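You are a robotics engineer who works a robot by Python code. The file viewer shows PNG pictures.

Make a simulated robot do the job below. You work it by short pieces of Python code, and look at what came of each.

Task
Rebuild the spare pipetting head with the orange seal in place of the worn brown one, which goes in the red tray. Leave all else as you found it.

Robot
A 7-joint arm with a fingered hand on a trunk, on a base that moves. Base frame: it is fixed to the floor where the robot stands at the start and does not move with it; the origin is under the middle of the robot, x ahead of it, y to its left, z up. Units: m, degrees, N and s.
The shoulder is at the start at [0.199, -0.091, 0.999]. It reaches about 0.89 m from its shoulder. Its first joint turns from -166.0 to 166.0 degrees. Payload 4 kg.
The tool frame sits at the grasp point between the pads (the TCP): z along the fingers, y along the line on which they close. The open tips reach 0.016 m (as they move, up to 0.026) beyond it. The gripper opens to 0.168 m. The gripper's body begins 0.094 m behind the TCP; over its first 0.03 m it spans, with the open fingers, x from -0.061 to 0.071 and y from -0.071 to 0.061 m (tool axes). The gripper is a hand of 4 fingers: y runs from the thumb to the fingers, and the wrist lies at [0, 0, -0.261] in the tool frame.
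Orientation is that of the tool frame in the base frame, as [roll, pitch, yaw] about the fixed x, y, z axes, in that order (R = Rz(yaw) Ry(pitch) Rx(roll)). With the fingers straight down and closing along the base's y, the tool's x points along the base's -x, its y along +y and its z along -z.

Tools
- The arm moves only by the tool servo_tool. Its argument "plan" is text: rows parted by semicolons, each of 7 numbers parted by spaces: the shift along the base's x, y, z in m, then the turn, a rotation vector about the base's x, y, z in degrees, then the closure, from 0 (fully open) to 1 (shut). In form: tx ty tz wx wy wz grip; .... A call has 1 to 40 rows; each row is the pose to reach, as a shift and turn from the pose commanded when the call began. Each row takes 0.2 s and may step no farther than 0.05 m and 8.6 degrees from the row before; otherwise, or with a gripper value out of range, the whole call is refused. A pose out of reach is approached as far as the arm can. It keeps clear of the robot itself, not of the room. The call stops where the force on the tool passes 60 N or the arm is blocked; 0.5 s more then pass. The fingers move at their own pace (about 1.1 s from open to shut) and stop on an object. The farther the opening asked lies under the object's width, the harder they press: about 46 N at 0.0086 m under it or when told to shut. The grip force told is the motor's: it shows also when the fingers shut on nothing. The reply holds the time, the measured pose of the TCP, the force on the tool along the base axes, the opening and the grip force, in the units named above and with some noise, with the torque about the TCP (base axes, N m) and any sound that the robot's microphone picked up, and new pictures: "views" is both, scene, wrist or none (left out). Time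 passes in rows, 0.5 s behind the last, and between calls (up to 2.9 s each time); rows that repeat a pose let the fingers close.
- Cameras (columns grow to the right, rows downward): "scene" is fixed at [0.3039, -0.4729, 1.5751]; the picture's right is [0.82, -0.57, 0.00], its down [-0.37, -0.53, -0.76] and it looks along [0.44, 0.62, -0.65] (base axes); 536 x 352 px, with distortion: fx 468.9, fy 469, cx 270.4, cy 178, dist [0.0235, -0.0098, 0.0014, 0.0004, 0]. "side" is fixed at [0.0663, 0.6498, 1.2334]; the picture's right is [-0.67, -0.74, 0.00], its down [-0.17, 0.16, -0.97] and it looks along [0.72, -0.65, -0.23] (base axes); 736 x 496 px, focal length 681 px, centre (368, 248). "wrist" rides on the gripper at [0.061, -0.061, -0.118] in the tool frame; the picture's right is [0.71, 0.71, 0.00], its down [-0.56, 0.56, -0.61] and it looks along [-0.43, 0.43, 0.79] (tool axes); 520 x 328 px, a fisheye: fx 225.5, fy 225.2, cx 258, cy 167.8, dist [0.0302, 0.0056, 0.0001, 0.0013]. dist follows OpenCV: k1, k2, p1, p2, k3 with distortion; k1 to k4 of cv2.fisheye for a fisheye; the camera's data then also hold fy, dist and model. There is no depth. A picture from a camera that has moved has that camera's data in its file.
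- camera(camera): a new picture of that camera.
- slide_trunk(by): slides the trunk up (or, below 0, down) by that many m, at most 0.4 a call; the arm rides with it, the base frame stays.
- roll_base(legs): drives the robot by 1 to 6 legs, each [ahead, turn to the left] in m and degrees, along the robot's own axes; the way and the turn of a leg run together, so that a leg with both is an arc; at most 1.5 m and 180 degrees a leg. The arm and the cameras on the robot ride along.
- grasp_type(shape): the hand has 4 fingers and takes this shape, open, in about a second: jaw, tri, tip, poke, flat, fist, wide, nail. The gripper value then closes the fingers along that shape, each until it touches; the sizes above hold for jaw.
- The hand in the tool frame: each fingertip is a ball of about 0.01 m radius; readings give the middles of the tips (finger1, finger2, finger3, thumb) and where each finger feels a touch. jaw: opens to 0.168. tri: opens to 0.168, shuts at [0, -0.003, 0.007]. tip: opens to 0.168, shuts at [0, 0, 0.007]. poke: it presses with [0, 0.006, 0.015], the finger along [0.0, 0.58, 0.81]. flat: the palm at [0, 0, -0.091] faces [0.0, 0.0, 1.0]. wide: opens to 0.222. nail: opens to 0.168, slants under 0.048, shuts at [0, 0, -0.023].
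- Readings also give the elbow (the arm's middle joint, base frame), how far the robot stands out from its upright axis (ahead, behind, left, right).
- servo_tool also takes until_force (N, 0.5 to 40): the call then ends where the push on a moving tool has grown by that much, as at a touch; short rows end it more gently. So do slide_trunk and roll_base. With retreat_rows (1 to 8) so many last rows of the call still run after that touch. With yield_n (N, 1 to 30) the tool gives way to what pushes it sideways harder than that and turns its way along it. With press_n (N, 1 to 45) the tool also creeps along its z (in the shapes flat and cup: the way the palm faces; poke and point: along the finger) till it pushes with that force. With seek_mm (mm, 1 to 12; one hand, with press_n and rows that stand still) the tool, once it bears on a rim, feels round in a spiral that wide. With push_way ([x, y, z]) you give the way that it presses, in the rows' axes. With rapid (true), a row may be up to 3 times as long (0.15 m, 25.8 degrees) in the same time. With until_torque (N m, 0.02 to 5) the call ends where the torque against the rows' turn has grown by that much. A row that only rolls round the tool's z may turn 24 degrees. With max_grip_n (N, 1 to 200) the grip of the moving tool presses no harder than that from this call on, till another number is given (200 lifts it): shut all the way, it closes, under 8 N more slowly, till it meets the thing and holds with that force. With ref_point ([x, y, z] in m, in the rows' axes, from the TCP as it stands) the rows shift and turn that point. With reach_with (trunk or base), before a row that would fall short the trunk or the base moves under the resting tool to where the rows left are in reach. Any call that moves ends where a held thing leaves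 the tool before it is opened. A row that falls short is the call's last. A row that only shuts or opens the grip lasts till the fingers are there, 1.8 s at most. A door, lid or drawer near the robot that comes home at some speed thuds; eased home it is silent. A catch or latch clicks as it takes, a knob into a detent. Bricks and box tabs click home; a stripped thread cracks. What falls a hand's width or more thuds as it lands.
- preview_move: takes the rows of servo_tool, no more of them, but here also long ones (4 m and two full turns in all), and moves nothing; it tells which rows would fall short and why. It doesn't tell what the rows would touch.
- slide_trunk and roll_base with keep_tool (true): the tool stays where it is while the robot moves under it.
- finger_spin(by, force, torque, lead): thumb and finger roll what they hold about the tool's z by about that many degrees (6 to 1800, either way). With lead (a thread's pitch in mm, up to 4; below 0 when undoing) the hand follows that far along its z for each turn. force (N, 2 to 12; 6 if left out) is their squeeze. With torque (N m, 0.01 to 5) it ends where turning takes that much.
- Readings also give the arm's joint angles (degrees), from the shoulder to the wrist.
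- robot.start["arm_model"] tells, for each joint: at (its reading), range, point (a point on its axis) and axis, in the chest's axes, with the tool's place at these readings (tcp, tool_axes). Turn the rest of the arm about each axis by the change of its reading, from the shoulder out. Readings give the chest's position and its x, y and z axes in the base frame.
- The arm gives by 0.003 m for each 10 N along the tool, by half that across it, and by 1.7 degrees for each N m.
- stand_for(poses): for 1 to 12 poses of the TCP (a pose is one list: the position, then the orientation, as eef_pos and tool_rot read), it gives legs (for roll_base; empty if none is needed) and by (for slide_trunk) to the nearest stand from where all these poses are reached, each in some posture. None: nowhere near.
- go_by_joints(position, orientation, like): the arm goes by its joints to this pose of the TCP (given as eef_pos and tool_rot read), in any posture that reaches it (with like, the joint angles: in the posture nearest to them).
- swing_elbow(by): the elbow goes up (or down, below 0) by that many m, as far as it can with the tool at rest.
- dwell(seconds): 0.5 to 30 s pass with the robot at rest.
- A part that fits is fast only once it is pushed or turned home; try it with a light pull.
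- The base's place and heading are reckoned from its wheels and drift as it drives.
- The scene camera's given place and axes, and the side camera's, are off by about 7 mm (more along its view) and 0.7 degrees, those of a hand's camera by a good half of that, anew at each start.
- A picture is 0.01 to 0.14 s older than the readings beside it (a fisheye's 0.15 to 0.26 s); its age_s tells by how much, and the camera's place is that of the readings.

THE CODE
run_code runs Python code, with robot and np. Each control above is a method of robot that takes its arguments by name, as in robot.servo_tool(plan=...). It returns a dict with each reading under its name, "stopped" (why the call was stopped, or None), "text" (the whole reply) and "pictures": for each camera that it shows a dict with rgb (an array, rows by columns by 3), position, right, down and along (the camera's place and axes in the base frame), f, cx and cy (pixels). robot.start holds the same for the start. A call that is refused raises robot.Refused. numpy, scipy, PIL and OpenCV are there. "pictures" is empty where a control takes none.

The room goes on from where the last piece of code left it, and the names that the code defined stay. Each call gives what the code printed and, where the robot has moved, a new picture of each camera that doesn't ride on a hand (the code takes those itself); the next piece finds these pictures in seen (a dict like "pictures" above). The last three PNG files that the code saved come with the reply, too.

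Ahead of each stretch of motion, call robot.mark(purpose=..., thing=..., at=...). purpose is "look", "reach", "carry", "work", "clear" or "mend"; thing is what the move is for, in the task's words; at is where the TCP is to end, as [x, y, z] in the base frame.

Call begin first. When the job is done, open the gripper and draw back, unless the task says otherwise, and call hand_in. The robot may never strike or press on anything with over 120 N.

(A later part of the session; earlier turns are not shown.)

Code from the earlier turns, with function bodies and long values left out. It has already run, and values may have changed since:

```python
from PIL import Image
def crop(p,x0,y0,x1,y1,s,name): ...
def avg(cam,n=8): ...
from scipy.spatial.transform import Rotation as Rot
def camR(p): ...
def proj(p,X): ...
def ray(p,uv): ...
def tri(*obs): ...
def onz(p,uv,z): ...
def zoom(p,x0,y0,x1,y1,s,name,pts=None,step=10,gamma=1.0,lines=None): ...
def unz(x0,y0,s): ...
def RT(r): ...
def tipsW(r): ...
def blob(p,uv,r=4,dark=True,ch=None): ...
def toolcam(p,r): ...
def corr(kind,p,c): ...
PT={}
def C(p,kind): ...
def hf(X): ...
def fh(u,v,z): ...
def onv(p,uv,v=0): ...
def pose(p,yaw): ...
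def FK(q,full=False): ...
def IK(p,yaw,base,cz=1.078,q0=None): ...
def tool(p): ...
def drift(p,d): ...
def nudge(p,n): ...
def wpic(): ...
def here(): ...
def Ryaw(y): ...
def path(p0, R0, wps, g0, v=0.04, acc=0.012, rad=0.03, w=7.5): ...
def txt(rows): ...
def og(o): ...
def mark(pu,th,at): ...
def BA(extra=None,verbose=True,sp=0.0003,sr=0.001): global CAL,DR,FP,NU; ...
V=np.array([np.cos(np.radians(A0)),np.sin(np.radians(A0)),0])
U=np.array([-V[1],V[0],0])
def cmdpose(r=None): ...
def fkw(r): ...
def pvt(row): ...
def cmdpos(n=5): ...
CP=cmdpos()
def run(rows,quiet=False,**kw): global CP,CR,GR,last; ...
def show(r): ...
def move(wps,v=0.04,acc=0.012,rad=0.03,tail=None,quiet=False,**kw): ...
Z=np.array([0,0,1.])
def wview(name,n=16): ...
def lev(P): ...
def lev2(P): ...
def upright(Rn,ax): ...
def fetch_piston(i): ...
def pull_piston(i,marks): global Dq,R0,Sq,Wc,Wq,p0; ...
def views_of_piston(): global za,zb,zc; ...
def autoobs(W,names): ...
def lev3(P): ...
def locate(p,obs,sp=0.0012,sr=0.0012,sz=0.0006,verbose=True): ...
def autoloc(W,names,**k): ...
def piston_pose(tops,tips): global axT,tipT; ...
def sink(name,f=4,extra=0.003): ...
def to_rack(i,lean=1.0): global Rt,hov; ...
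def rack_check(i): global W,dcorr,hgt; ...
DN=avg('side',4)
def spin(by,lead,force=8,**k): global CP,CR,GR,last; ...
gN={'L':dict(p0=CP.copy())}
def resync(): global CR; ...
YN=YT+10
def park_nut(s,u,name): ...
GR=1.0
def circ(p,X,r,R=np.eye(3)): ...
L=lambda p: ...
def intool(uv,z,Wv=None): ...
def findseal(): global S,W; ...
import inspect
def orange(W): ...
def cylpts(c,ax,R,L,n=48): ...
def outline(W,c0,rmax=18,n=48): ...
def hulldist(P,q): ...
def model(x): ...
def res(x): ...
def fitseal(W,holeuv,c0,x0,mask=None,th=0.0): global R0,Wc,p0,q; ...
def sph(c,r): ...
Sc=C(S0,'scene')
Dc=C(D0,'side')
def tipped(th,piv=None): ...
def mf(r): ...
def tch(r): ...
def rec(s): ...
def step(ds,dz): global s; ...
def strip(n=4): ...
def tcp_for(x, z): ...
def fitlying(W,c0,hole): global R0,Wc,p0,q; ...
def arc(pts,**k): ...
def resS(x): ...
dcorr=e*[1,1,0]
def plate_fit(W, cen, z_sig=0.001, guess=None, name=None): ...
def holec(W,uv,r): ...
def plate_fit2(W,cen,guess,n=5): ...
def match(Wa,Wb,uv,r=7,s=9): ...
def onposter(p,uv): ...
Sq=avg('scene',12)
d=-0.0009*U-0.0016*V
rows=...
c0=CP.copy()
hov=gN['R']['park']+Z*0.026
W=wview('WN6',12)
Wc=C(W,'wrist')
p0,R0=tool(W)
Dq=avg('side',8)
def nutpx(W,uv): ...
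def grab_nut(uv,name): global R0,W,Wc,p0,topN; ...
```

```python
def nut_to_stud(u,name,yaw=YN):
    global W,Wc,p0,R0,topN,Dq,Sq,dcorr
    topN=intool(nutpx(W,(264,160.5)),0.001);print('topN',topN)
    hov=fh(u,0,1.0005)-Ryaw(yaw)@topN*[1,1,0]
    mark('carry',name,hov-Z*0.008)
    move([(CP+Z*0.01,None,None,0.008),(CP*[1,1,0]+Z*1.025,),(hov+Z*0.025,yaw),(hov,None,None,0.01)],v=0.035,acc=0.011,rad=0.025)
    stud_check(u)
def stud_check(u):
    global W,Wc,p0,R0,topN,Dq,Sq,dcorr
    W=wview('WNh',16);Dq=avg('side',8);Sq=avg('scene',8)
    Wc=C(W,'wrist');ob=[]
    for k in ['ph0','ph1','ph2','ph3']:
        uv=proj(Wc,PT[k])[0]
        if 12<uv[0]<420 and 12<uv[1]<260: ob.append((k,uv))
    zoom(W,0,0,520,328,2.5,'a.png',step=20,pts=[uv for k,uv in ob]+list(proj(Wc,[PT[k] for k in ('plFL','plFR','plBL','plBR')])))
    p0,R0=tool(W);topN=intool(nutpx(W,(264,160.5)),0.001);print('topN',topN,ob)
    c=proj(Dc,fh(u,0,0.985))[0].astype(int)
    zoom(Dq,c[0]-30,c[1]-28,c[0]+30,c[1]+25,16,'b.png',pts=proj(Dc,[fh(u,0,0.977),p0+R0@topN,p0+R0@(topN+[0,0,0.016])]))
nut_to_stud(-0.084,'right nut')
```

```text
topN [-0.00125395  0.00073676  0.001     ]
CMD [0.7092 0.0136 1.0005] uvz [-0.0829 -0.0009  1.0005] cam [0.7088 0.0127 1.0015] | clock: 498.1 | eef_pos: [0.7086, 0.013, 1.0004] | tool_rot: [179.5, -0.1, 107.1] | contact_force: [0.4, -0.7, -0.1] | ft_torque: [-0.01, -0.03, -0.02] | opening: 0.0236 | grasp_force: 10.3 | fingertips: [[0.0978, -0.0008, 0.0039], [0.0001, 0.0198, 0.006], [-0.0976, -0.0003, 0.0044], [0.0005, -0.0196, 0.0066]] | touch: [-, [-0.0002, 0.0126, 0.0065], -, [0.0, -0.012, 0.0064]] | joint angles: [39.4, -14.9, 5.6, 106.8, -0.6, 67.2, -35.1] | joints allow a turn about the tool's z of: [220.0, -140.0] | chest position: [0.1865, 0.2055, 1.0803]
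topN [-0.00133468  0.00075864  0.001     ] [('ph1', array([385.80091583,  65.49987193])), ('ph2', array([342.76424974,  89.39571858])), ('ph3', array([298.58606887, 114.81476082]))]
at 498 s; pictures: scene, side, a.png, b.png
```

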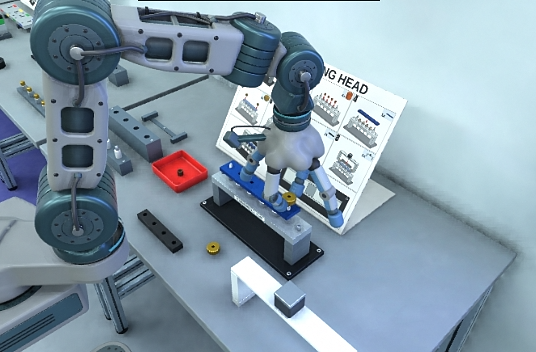

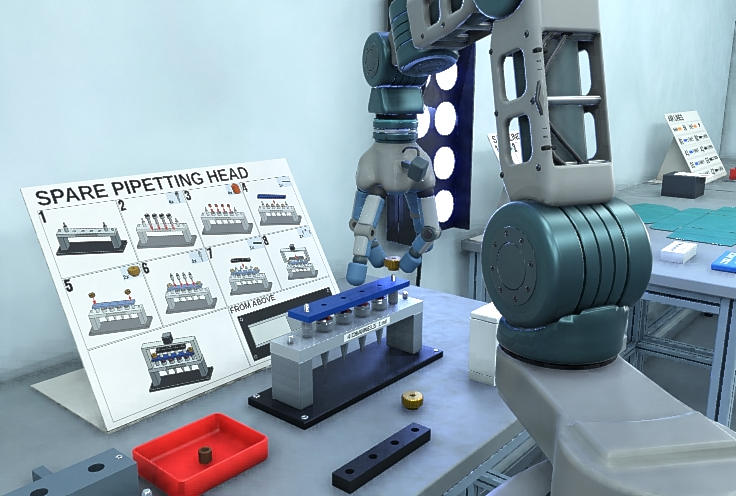

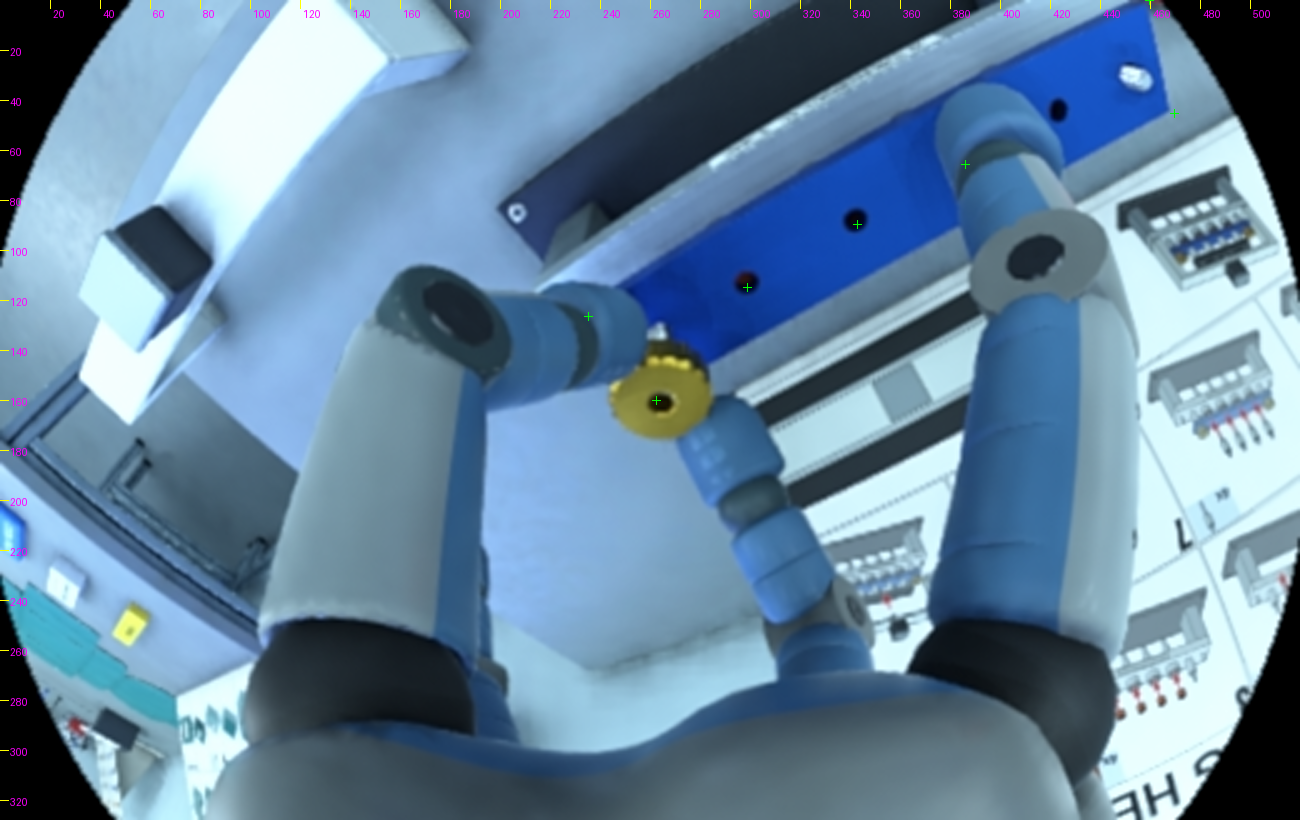

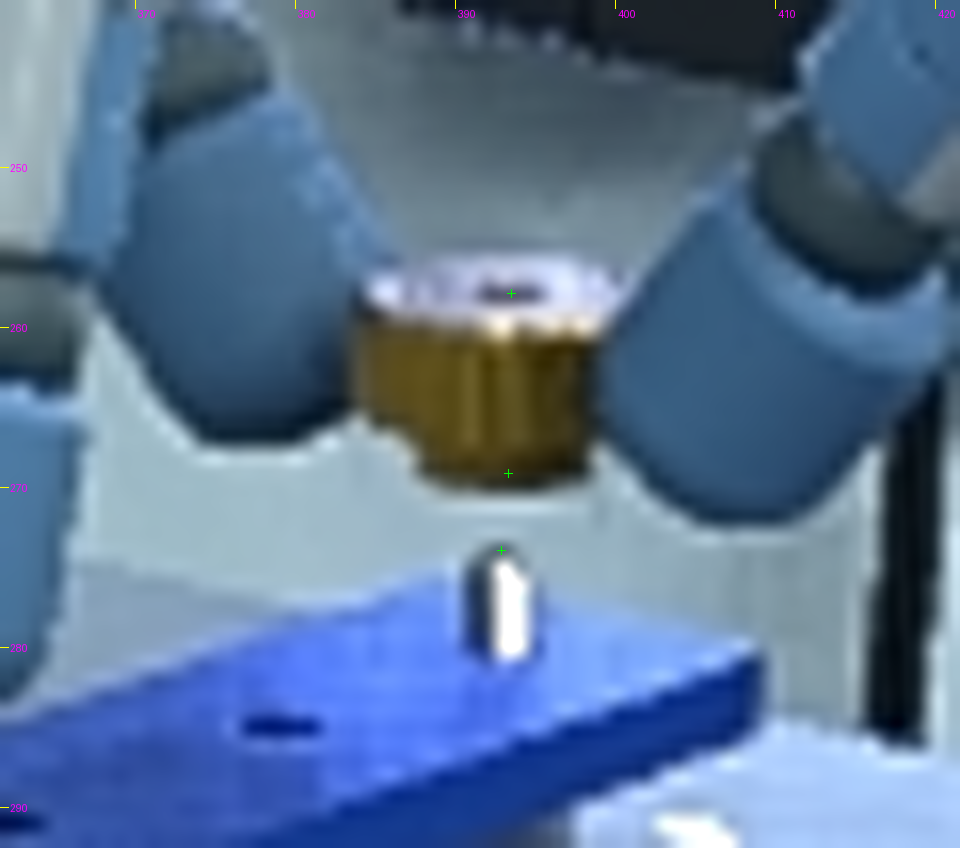

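```python
def stud_fix(u,names,extra=[]):
    global Wc,p0,R0,dcorr
    o=autoobs(W,names)
    Wc,(p0,R0)=locate(W,[(PT[k],uv,.3) for k,uv in o.items()]+extra,sp=0.003,sz=0.0005,sr=0.002)
    e=fh(u,0,0.977)-(p0+R0@(topN+[0,0,0.016]));dcorr=e*[1,1,0];print('corr uvz',np.round([e@U,e@V,e[2]],4))
    c=proj(Sc,fh(u,0,0.985))[0].astype(int)
    zoom(Sq,c[0]-20,c[1]-20,c[0]+20,c[1]+20,22,'c.png',pts=proj(Sc,[fh(u,0,0.977),fh(u,0,0.9686),p0+R0@topN]))
    zoom(W,220,100,320,185,11,'a.png',pts=proj(Wc,[fh(u,0,0.9686),fh(u,0,0.977),p0+R0@topN])  ,lines=[circ(Wc,fh(u,0,0.9686),0.003)])
stud_fix(-0.084,['ph0','ph2','ph3','screwFR'])
```

```text
nudge mm [ 0.5 -0.1  1.6] deg [ 0.17  0.16 -0.04] res [array([ 0.3, -0.5]), array([0.1, 0.3]), array([-0.2,  0.7]), array([-0.2, -0.7])]
corr uvz [ 0.0007 -0.0003 -0.0084]
at 498 s; pictures: c.png, a.png
```

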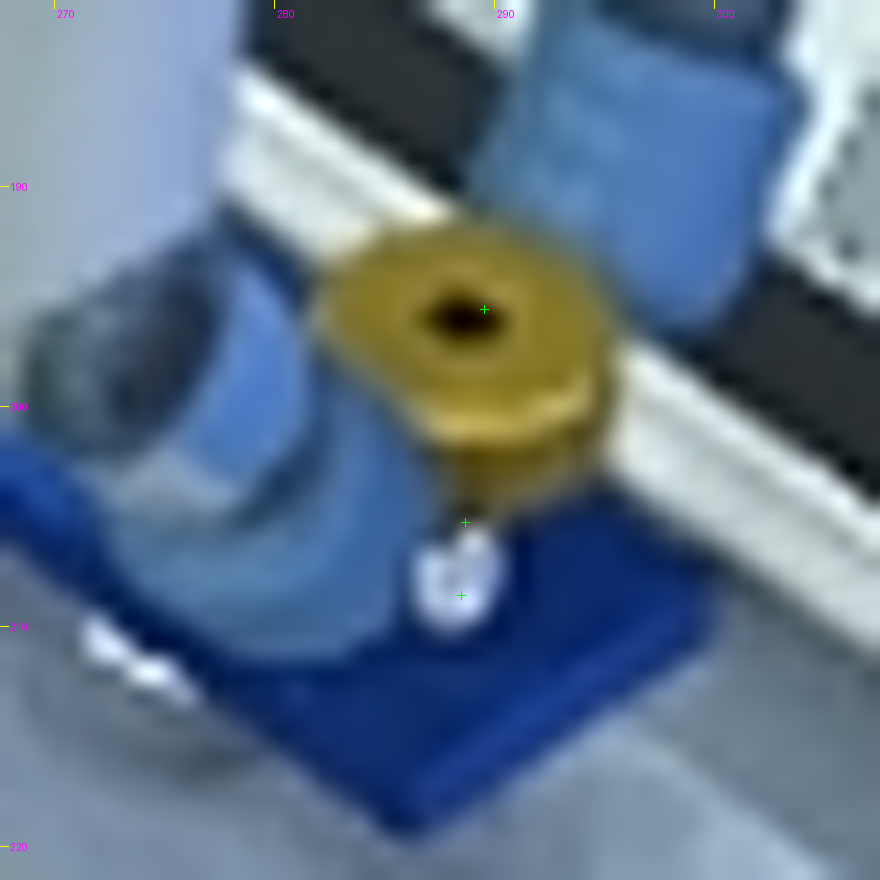

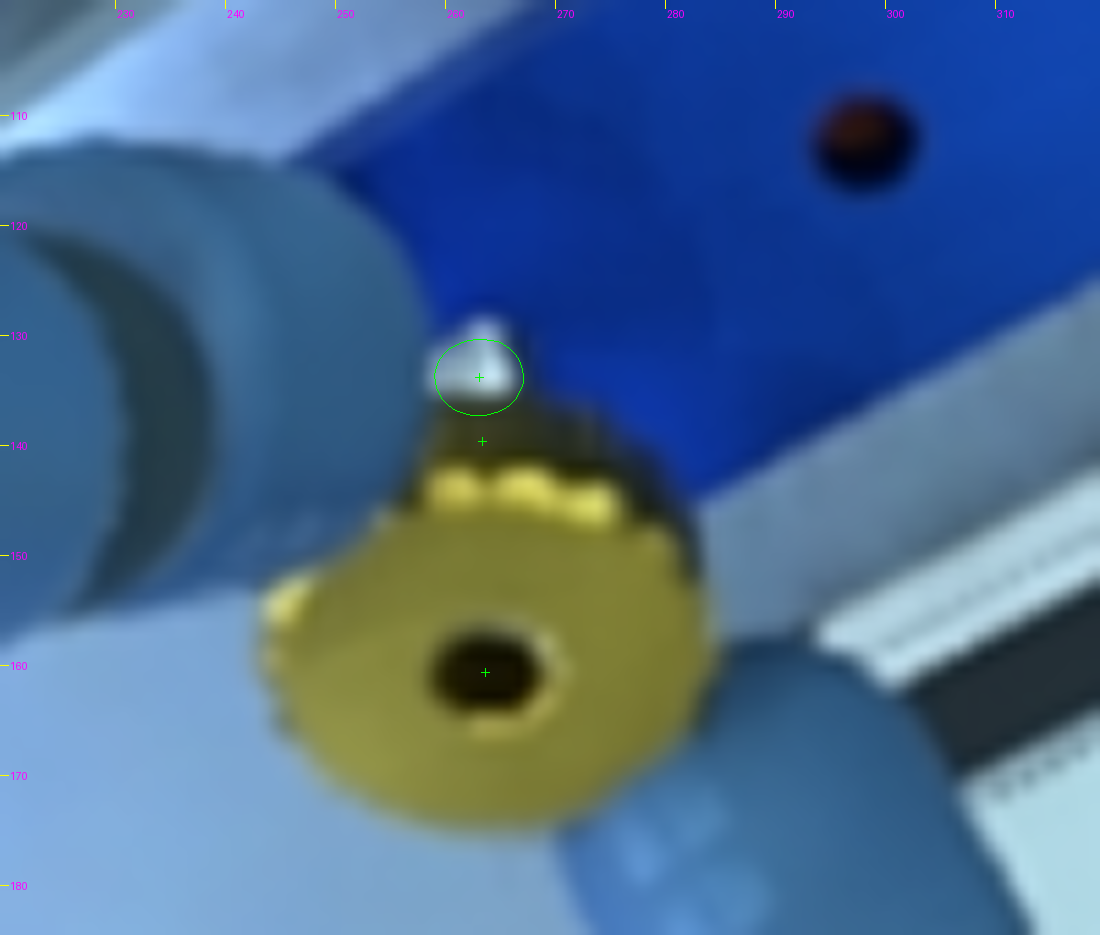

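```python
def nut_down(name,k=0.6):
    global W,Wc,p0,R0,Dq
    c0=CP.copy();d=dcorr*k
    mark('carry',name,c0+d-Z*0.010)
    run([[*(d-Z*h),0,0,0,GR] for h in (0.002,0.004,0.0055,0.007,0.0082,0.0094,0.0106,0.0118,0.013,0.0142)],until_force=3)
    W=wview('WNd',8);Dq=avg('side',8);Wc=C(W,'wrist');p0,R0=tool(W)
    u=np.sign(hf(CP)[0])*0.084;c=proj(Dc,fh(u,0,0.985))[0].astype(int)
    zoom(Dq,c[0]-30,c[1]-28,c[0]+30,c[1]+25,16,'b.png',pts=proj(Dc,[fh(u,0,0.9848),fh(u,0,0.9686),p0+R0@topN]))
    zoom(W,220,100,320,185,11,'a.png',pts=proj(Wc,[p0+R0@topN]))
nut_down('right nut')
```

```text
CMD [0.7089 0.014  0.9898] uvz [-0.0825 -0.0011  0.9898] cam [0.7089 0.0126 0.9895] | clock: 500.4 | eef_pos: [0.7099, 0.0138, 0.991] | tool_rot: [179.5, 0.0, 107.1] | contact_force: [0.6, -0.3, -0.8] | ft_torque: [0.0, -0.04, -0.01] | opening: 0.0236 | grasp_force: 10.6 | fingertips: [[0.0978, -0.0008, 0.0039], [0.0001, 0.0198, 0.006], [-0.0976, -0.0003, 0.0044], [0.0005, -0.0196, 0.0066]] | touch: [-, [-0.0001, 0.013, 0.0063], -, [0.0001, -0.0125, 0.0063]] | joint angles: [39.4, -15.0, 6.3, 108.3, -0.5, 64.9, -35.1] | joints allow a turn about the tool's z of: [220.0, -140.0] | chest position: [0.1865, 0.2055, 1.0803] | stopped in row 9: the force on the tool changed by as much as was asked; the commanded pose now lies on the row's line, as far along as the tool got
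at 500 s; pictures: scene, side, b.png, a.png
```

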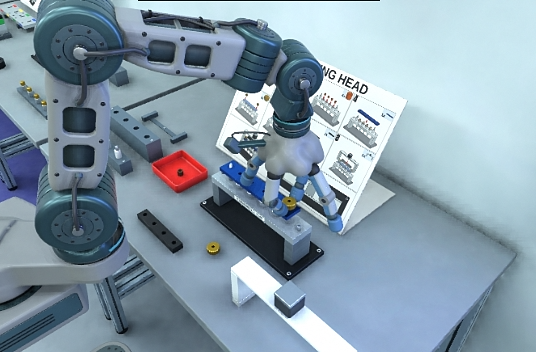

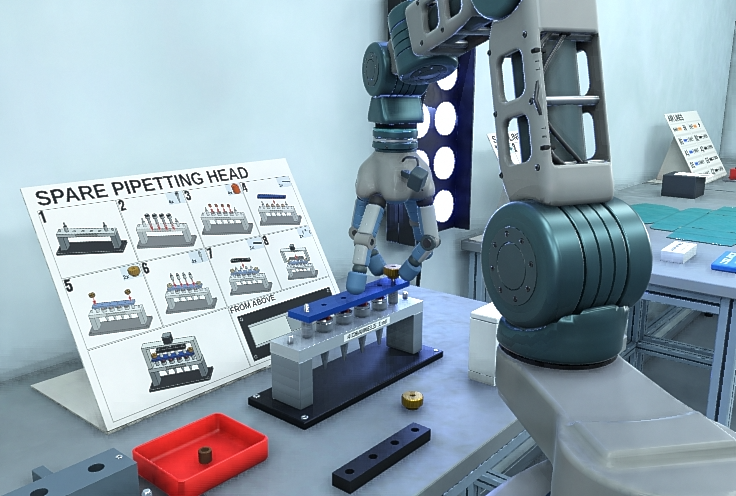

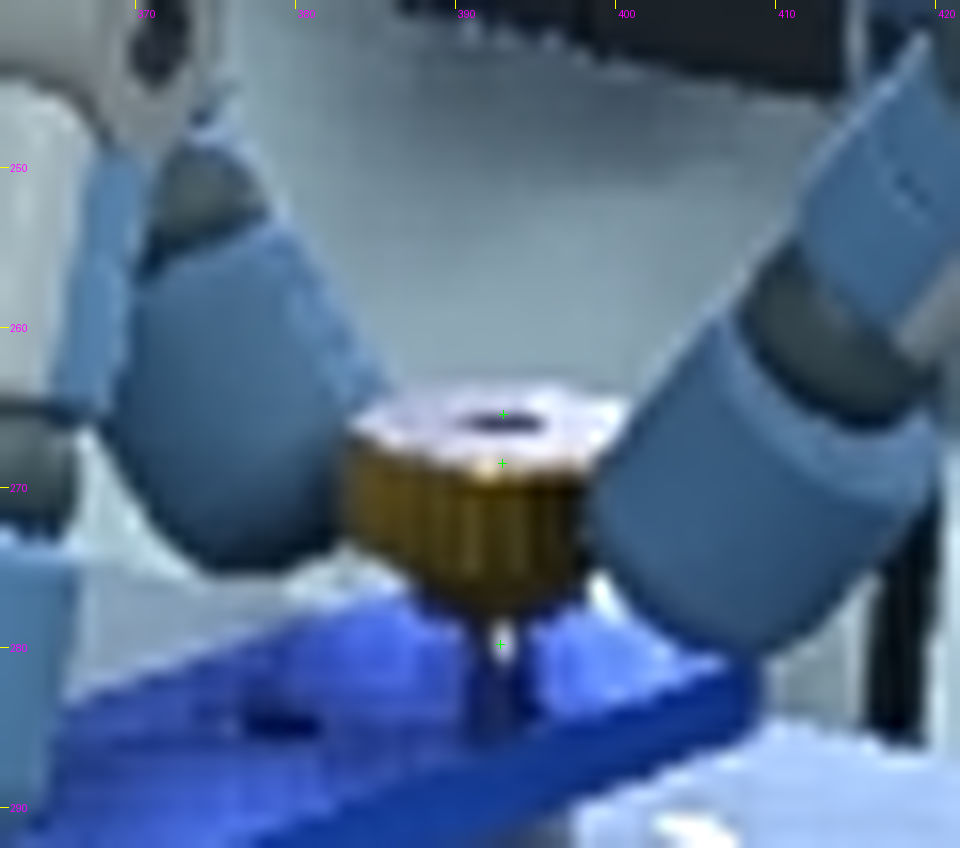

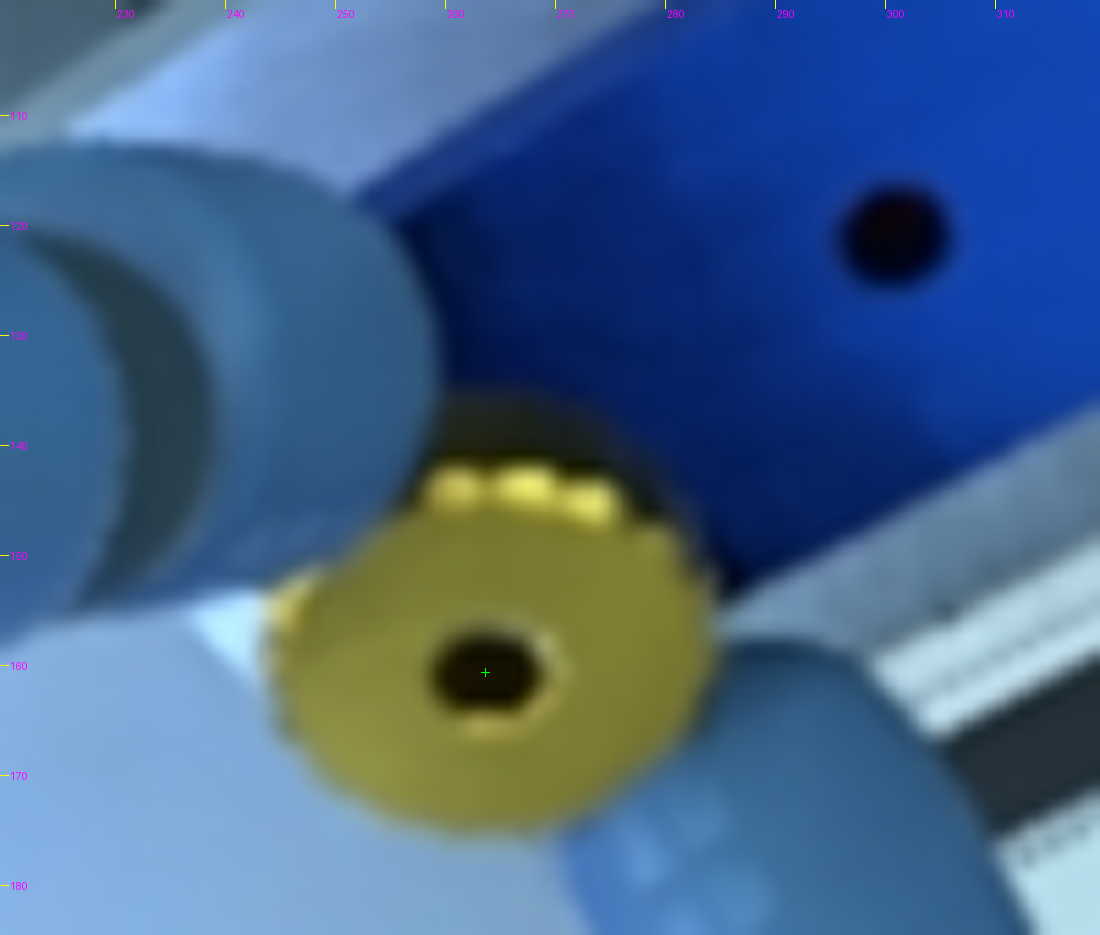

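```python
mark('work','right nut',CP-Z*0.004)
r=spin(1800,1.0,8,torque=0.25)
print(r['text'])
def nutlook(u):
    global W,Dq,Wc,p0,R0
    W=wview('WNs',8);Dq=avg('side',8);Wc=C(W,'wrist');p0,R0=tool(W)
    c=proj(Dc,fh(u,0,0.985))[0].astype(int)
    zoom(Dq,c[0]-30,c[1]-28,c[0]+30,c[1]+25,16,'b.png',pts=proj(Dc,[fh(u,0,0.9848),fh(u,0,0.9686)]))
    zoom(W,160,60,380,240,5,'a.png',step=20)
nutlook(-0.084)
```

```text
CMD [0.7086 0.0106 0.9872] uvz [-0.0858 -0.0019  0.9872] cam [0.708  0.0089 0.9864] | clock: 570.3 | eef_pos: [0.7095, 0.0109, 0.9873] | tool_rot: [-179.8, -1.1, -40.5] | contact_force: [0.3, 0.4, 0.6] | mean force: [-0.27, 0.28, -0.38] | ft_torque: [-0.04, -0.01, 0.01] | opening: 0.0335 | grasp_force: 0.0 | fingertips: [[0.1236, 0.0, -0.0117], [0.0, 0.0256, 0.0071], [-0.123, -0.0003, -0.012], [0.0, -0.0261, 0.0061]] | joint angles: [6.7, 33.2, 9.1, 105.4, -0.1, 64.4, 96.7] | chest position: [0.1864, 0.2056, 1.0803] | fingers rolled: 1106.0 | strokes: 8
clock: 570.3
eef_pos: [0.7095, 0.0109, 0.9873]
tool_rot: [-179.8, -1.1, -40.5]
contact_force: [0.3, 0.4, 0.6]
mean force: [-0.27, 0.28, -0.38]
ft_torque: [-0.04, -0.01, 0.01]
opening: 0.0335
grasp_force: 0.0
shape: tip
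fingertips: [[0.1236, 0.0, -0.0117], [0.0, 0.0256, 0.0071], [-0.123, -0.0003, -0.012], [0.0, -0.0261, 0.0061]]
joint angles: [6.7, 33.2, 9.1, 105.4, -0.1, 64.4, 96.7]
elbow: [0.4718, 0.1646, 1.3317]
trunk travel left (down, up): [-0.564, 0.026]
robot x, y, heading: [0.183, 0.2025, 6.1]
stands out: [0.613, 0.255, 0.267, 0.354]
chest position: [0.1864, 0.2056, 1.0803]
chest axes: [[0.9945, 0.105, 0.0], [-0.105, 0.9945, 0.0], [0.0, 0.0, 1.0]]
fingers rolled: 1106.0
strokes: 8
at 570 s; pictures: scene, side, b.png, a.png
```

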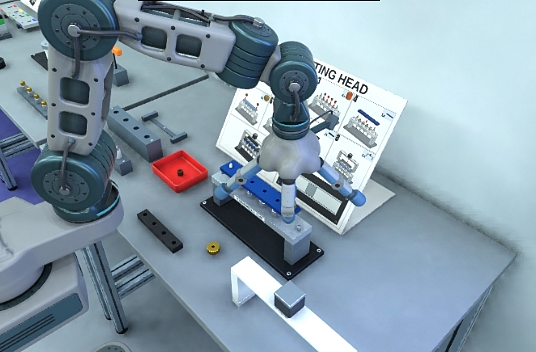

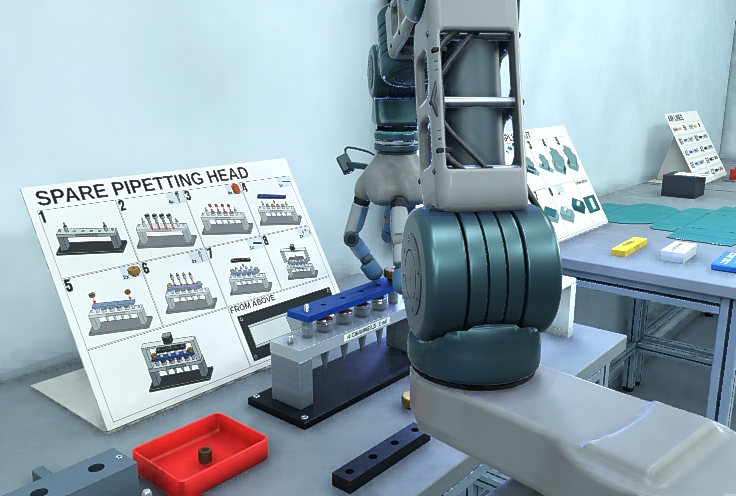

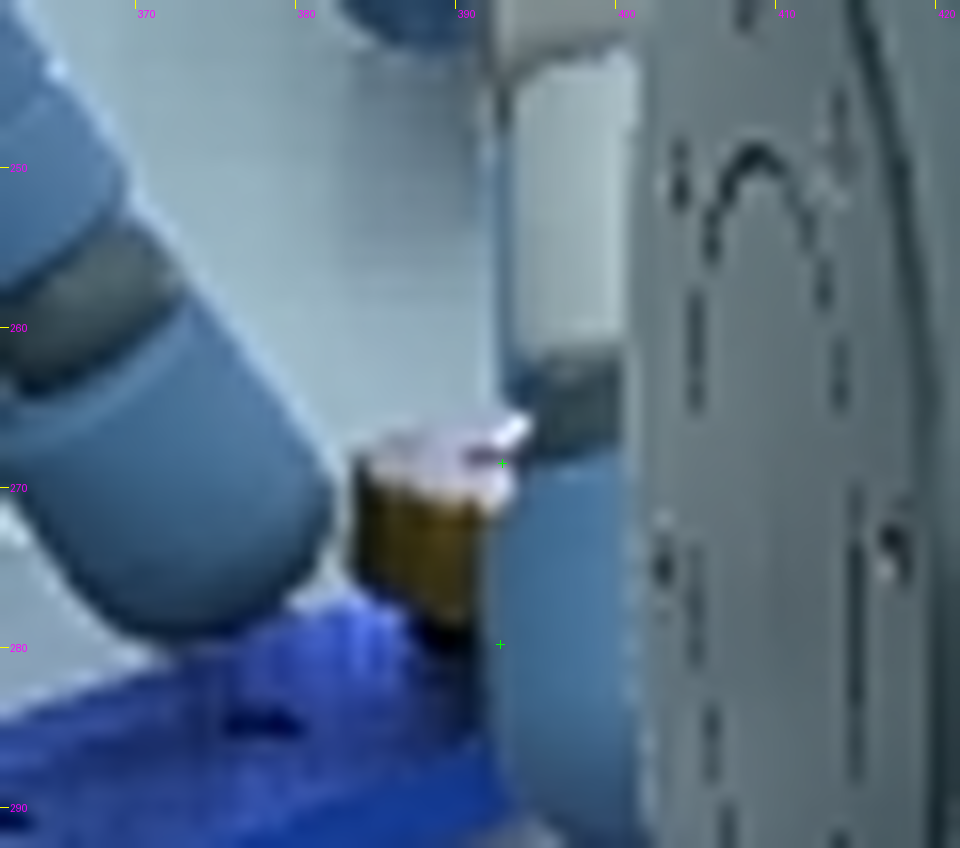

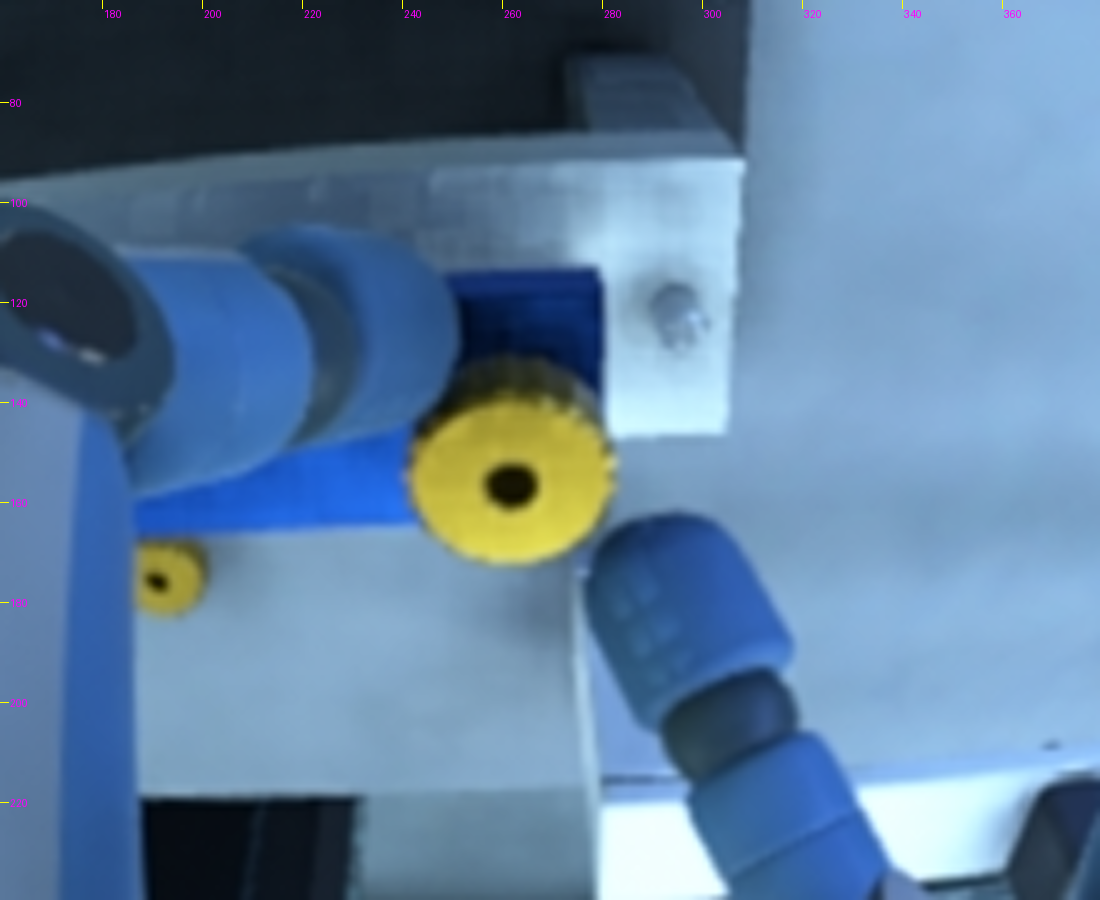

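```python
mark('work','right nut',CP-Z*0.0012)
r=spin(800,1.0,8,torque=0.25)
nutlook(-0.084)
```

```text
CMD [0.7242 0.024  0.9893] uvz [-0.0745  0.0153  0.9893] cam [0.7245 0.0237 0.9891] | clock: 643.8 | eef_pos: [0.7254, 0.0243, 0.9899] | tool_rot: [178.9, -2.4, 33.4] | contact_force: [-0.1, 0.0, 0.5] | mean force: [1.29, -0.03, -0.3] | ft_torque: [0.0, 0.0, 0.0] | opening: 0.0531 | grasp_force: 0.0 | fingertips: [[0.1241, 0.0, -0.0115], [-0.0004, 0.035, 0.0056], [-0.1244, -0.0001, -0.0128], [-0.0006, -0.0364, 0.0074]] | joint angles: [12.6, 23.6, 7.8, 106.6, -3.8, 63.5, 29.9] | chest position: [0.1862, 0.2056, 1.0803] | fingers rolled: 465.0 | strokes: 7 | stopped: it turns too hard, or the strokes slip, at about 0.21 N m
at 644 s; pictures: scene, side, b.png, a.png
```

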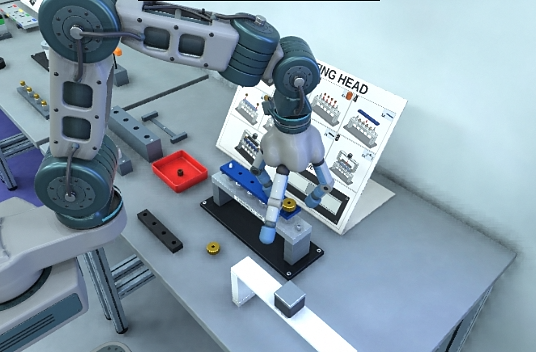

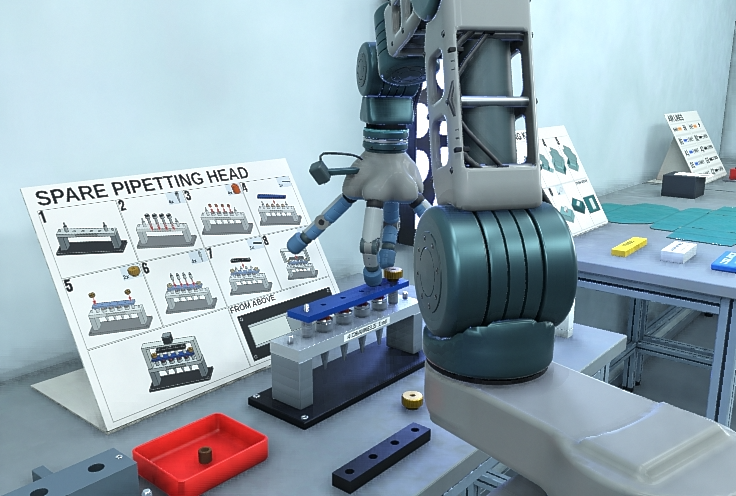

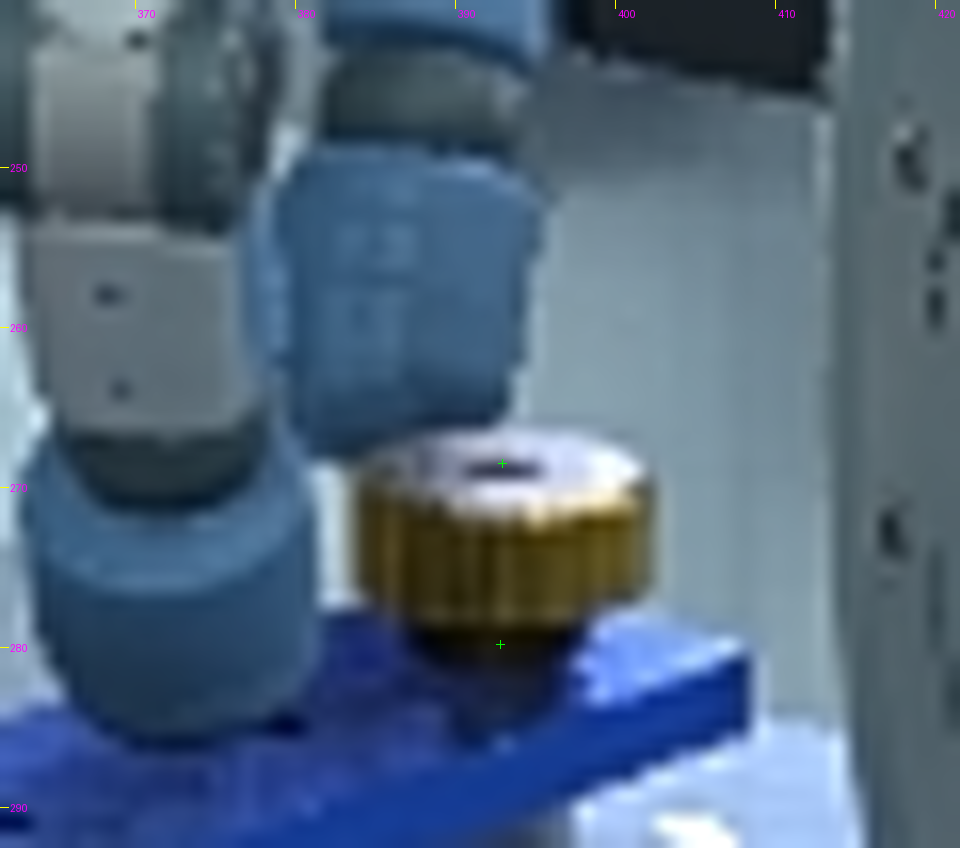

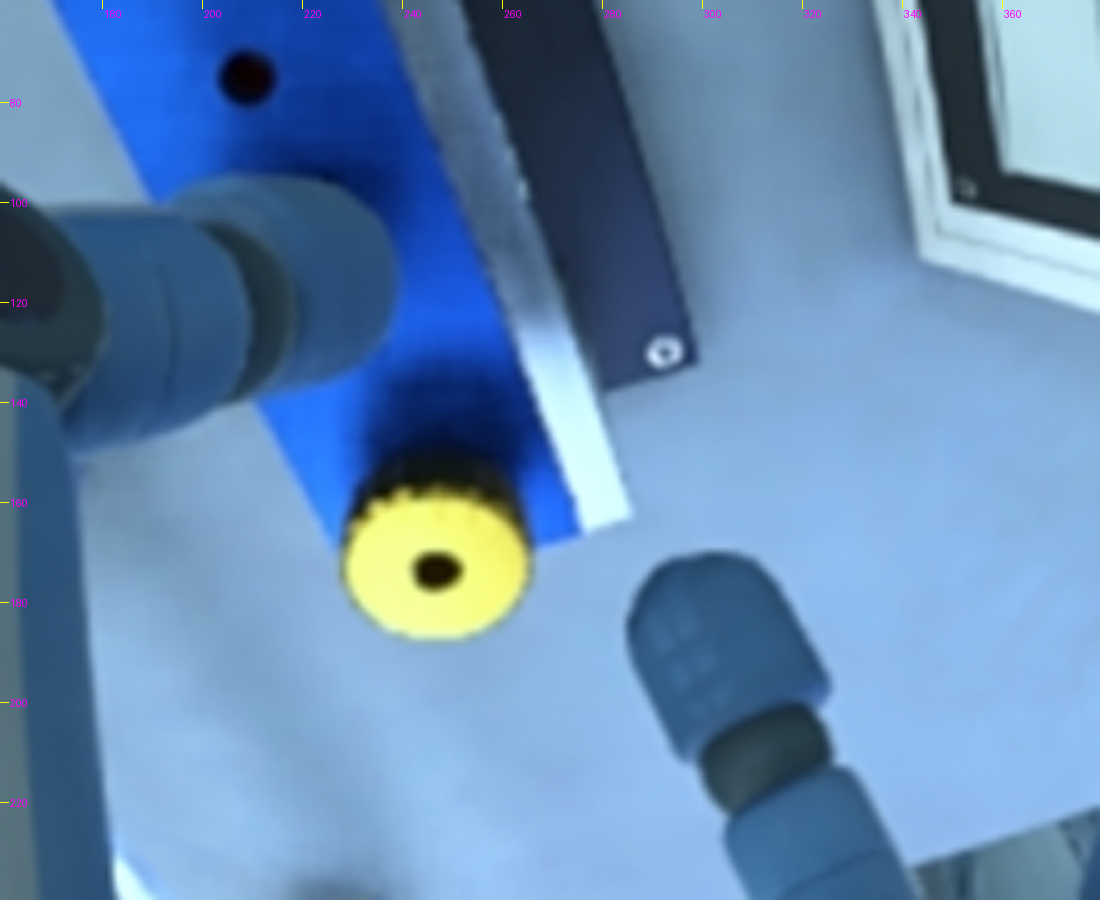

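```python
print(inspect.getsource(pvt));print(robot.preview_move(plan=txt([[0,0,0,0,0,0,GR]]))['text'])
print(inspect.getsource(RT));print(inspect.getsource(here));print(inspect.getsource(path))
print(Rot.from_matrix(tool(W)[1]).as_euler('xyz',degrees=True))
c=proj(Dc,fh(-0.084,0,0.985))[0].astype(int)
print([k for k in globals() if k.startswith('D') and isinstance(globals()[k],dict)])
```

```text
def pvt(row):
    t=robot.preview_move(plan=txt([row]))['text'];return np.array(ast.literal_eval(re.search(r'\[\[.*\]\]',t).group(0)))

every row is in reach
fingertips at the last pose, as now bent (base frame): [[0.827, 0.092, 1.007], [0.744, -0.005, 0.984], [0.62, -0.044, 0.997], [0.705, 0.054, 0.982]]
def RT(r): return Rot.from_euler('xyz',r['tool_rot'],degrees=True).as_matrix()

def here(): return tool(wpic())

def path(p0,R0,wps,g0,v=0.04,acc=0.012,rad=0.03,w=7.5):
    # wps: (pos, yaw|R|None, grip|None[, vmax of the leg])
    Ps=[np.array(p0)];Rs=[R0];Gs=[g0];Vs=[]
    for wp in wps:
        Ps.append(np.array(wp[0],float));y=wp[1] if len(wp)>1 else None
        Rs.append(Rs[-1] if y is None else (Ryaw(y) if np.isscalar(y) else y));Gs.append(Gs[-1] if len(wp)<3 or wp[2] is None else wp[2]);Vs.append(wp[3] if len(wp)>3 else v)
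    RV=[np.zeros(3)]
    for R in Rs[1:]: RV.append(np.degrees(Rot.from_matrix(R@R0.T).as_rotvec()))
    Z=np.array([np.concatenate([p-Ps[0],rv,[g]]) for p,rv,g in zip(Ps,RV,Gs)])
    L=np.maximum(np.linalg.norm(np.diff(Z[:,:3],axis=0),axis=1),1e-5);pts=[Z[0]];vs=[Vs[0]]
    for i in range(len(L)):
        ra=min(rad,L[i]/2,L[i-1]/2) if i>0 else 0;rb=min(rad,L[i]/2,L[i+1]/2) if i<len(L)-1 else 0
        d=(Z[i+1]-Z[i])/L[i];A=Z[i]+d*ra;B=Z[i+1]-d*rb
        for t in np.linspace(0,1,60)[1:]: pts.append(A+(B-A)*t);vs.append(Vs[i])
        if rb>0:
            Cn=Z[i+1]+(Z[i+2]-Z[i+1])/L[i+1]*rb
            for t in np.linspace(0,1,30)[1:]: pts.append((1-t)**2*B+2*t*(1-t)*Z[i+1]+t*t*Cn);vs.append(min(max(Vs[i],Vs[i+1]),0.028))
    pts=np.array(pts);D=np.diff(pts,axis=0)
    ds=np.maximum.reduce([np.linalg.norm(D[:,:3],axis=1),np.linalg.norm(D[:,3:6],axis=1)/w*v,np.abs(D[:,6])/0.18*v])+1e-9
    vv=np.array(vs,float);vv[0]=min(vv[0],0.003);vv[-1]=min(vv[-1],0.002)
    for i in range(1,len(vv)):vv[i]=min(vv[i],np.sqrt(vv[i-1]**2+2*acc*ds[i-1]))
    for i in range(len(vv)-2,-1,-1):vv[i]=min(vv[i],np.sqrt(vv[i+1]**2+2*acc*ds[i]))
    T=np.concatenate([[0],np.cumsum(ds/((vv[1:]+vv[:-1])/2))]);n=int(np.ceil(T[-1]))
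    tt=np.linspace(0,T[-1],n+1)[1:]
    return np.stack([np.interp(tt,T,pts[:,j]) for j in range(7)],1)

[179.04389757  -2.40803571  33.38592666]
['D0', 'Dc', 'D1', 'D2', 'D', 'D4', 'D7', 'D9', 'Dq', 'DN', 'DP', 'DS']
at 644 s; pictures: scene, side
```

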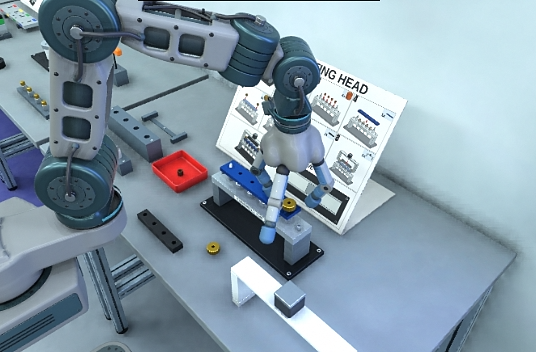

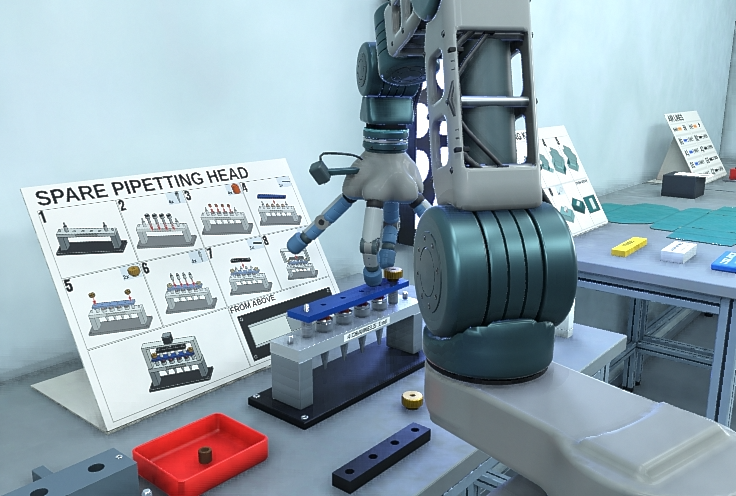

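```python
CR=Rot.from_euler('xyz',[179.0,-2.4,33.4],degrees=True).as_matrix()
c0=CP.copy();hov=gN['L']['park']+Z*0.026
mark('clear','right nut',c0+Z*0.035)
mark('reach','left nut',gN['L']['park'])
move([(c0+Z*0.04,None,None,0.02),(fh(0.012,-0.10,1.02),YN-3,og(0.04)),(hov+Z*0.09,YN),(hov,None,None,0.022)],v=0.035,rad=0.025)
W=wview('WN7',12);Wc=C(W,'wrist');p0,R0=tool(W);Dq=avg('side',8);Sq=avg('scene',8)
zoom(W,0,0,520,328,2.5,'a.png',step=20)
ims=[]
for P in (DN,Dq):
    zoom(P,375,255,415,295,16,'t.png');ims.append(np.array(Image.open('t.png')))
Image.fromarray(np.hstack(ims)).save('b.png')
```

```text
CMD [0.5915 0.0972 0.8934] uvz [ 0.0151 -0.1069  0.8934] cam [0.5901 0.0982 0.8927] | clock: 647.9 | eef_pos: [0.5917, 0.0988, 0.8934] | tool_rot: [179.6, -0.1, 107.2] | contact_force: [-0.1, 0.2, 0.0] | ft_torque: [-0.01, 0.0, 0.03] | opening: 0.0393 | grasp_force: 0.1 | fingertips: [[0.1239, -0.0004, -0.0127], [-0.0003, 0.0297, 0.0065], [-0.1244, -0.0001, -0.0128], [0.0009, -0.0295, 0.0067]] | joint angles: [4.0, 36.1, -7.8, 146.6, -0.5, 41.2, -51.1] | joints allow a turn about the tool's z of: [230.0, -120.0] | chest position: [0.1866, 0.2065, 1.0806]
at 648 s; pictures: scene, side, a.png, t.png, b.png
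```

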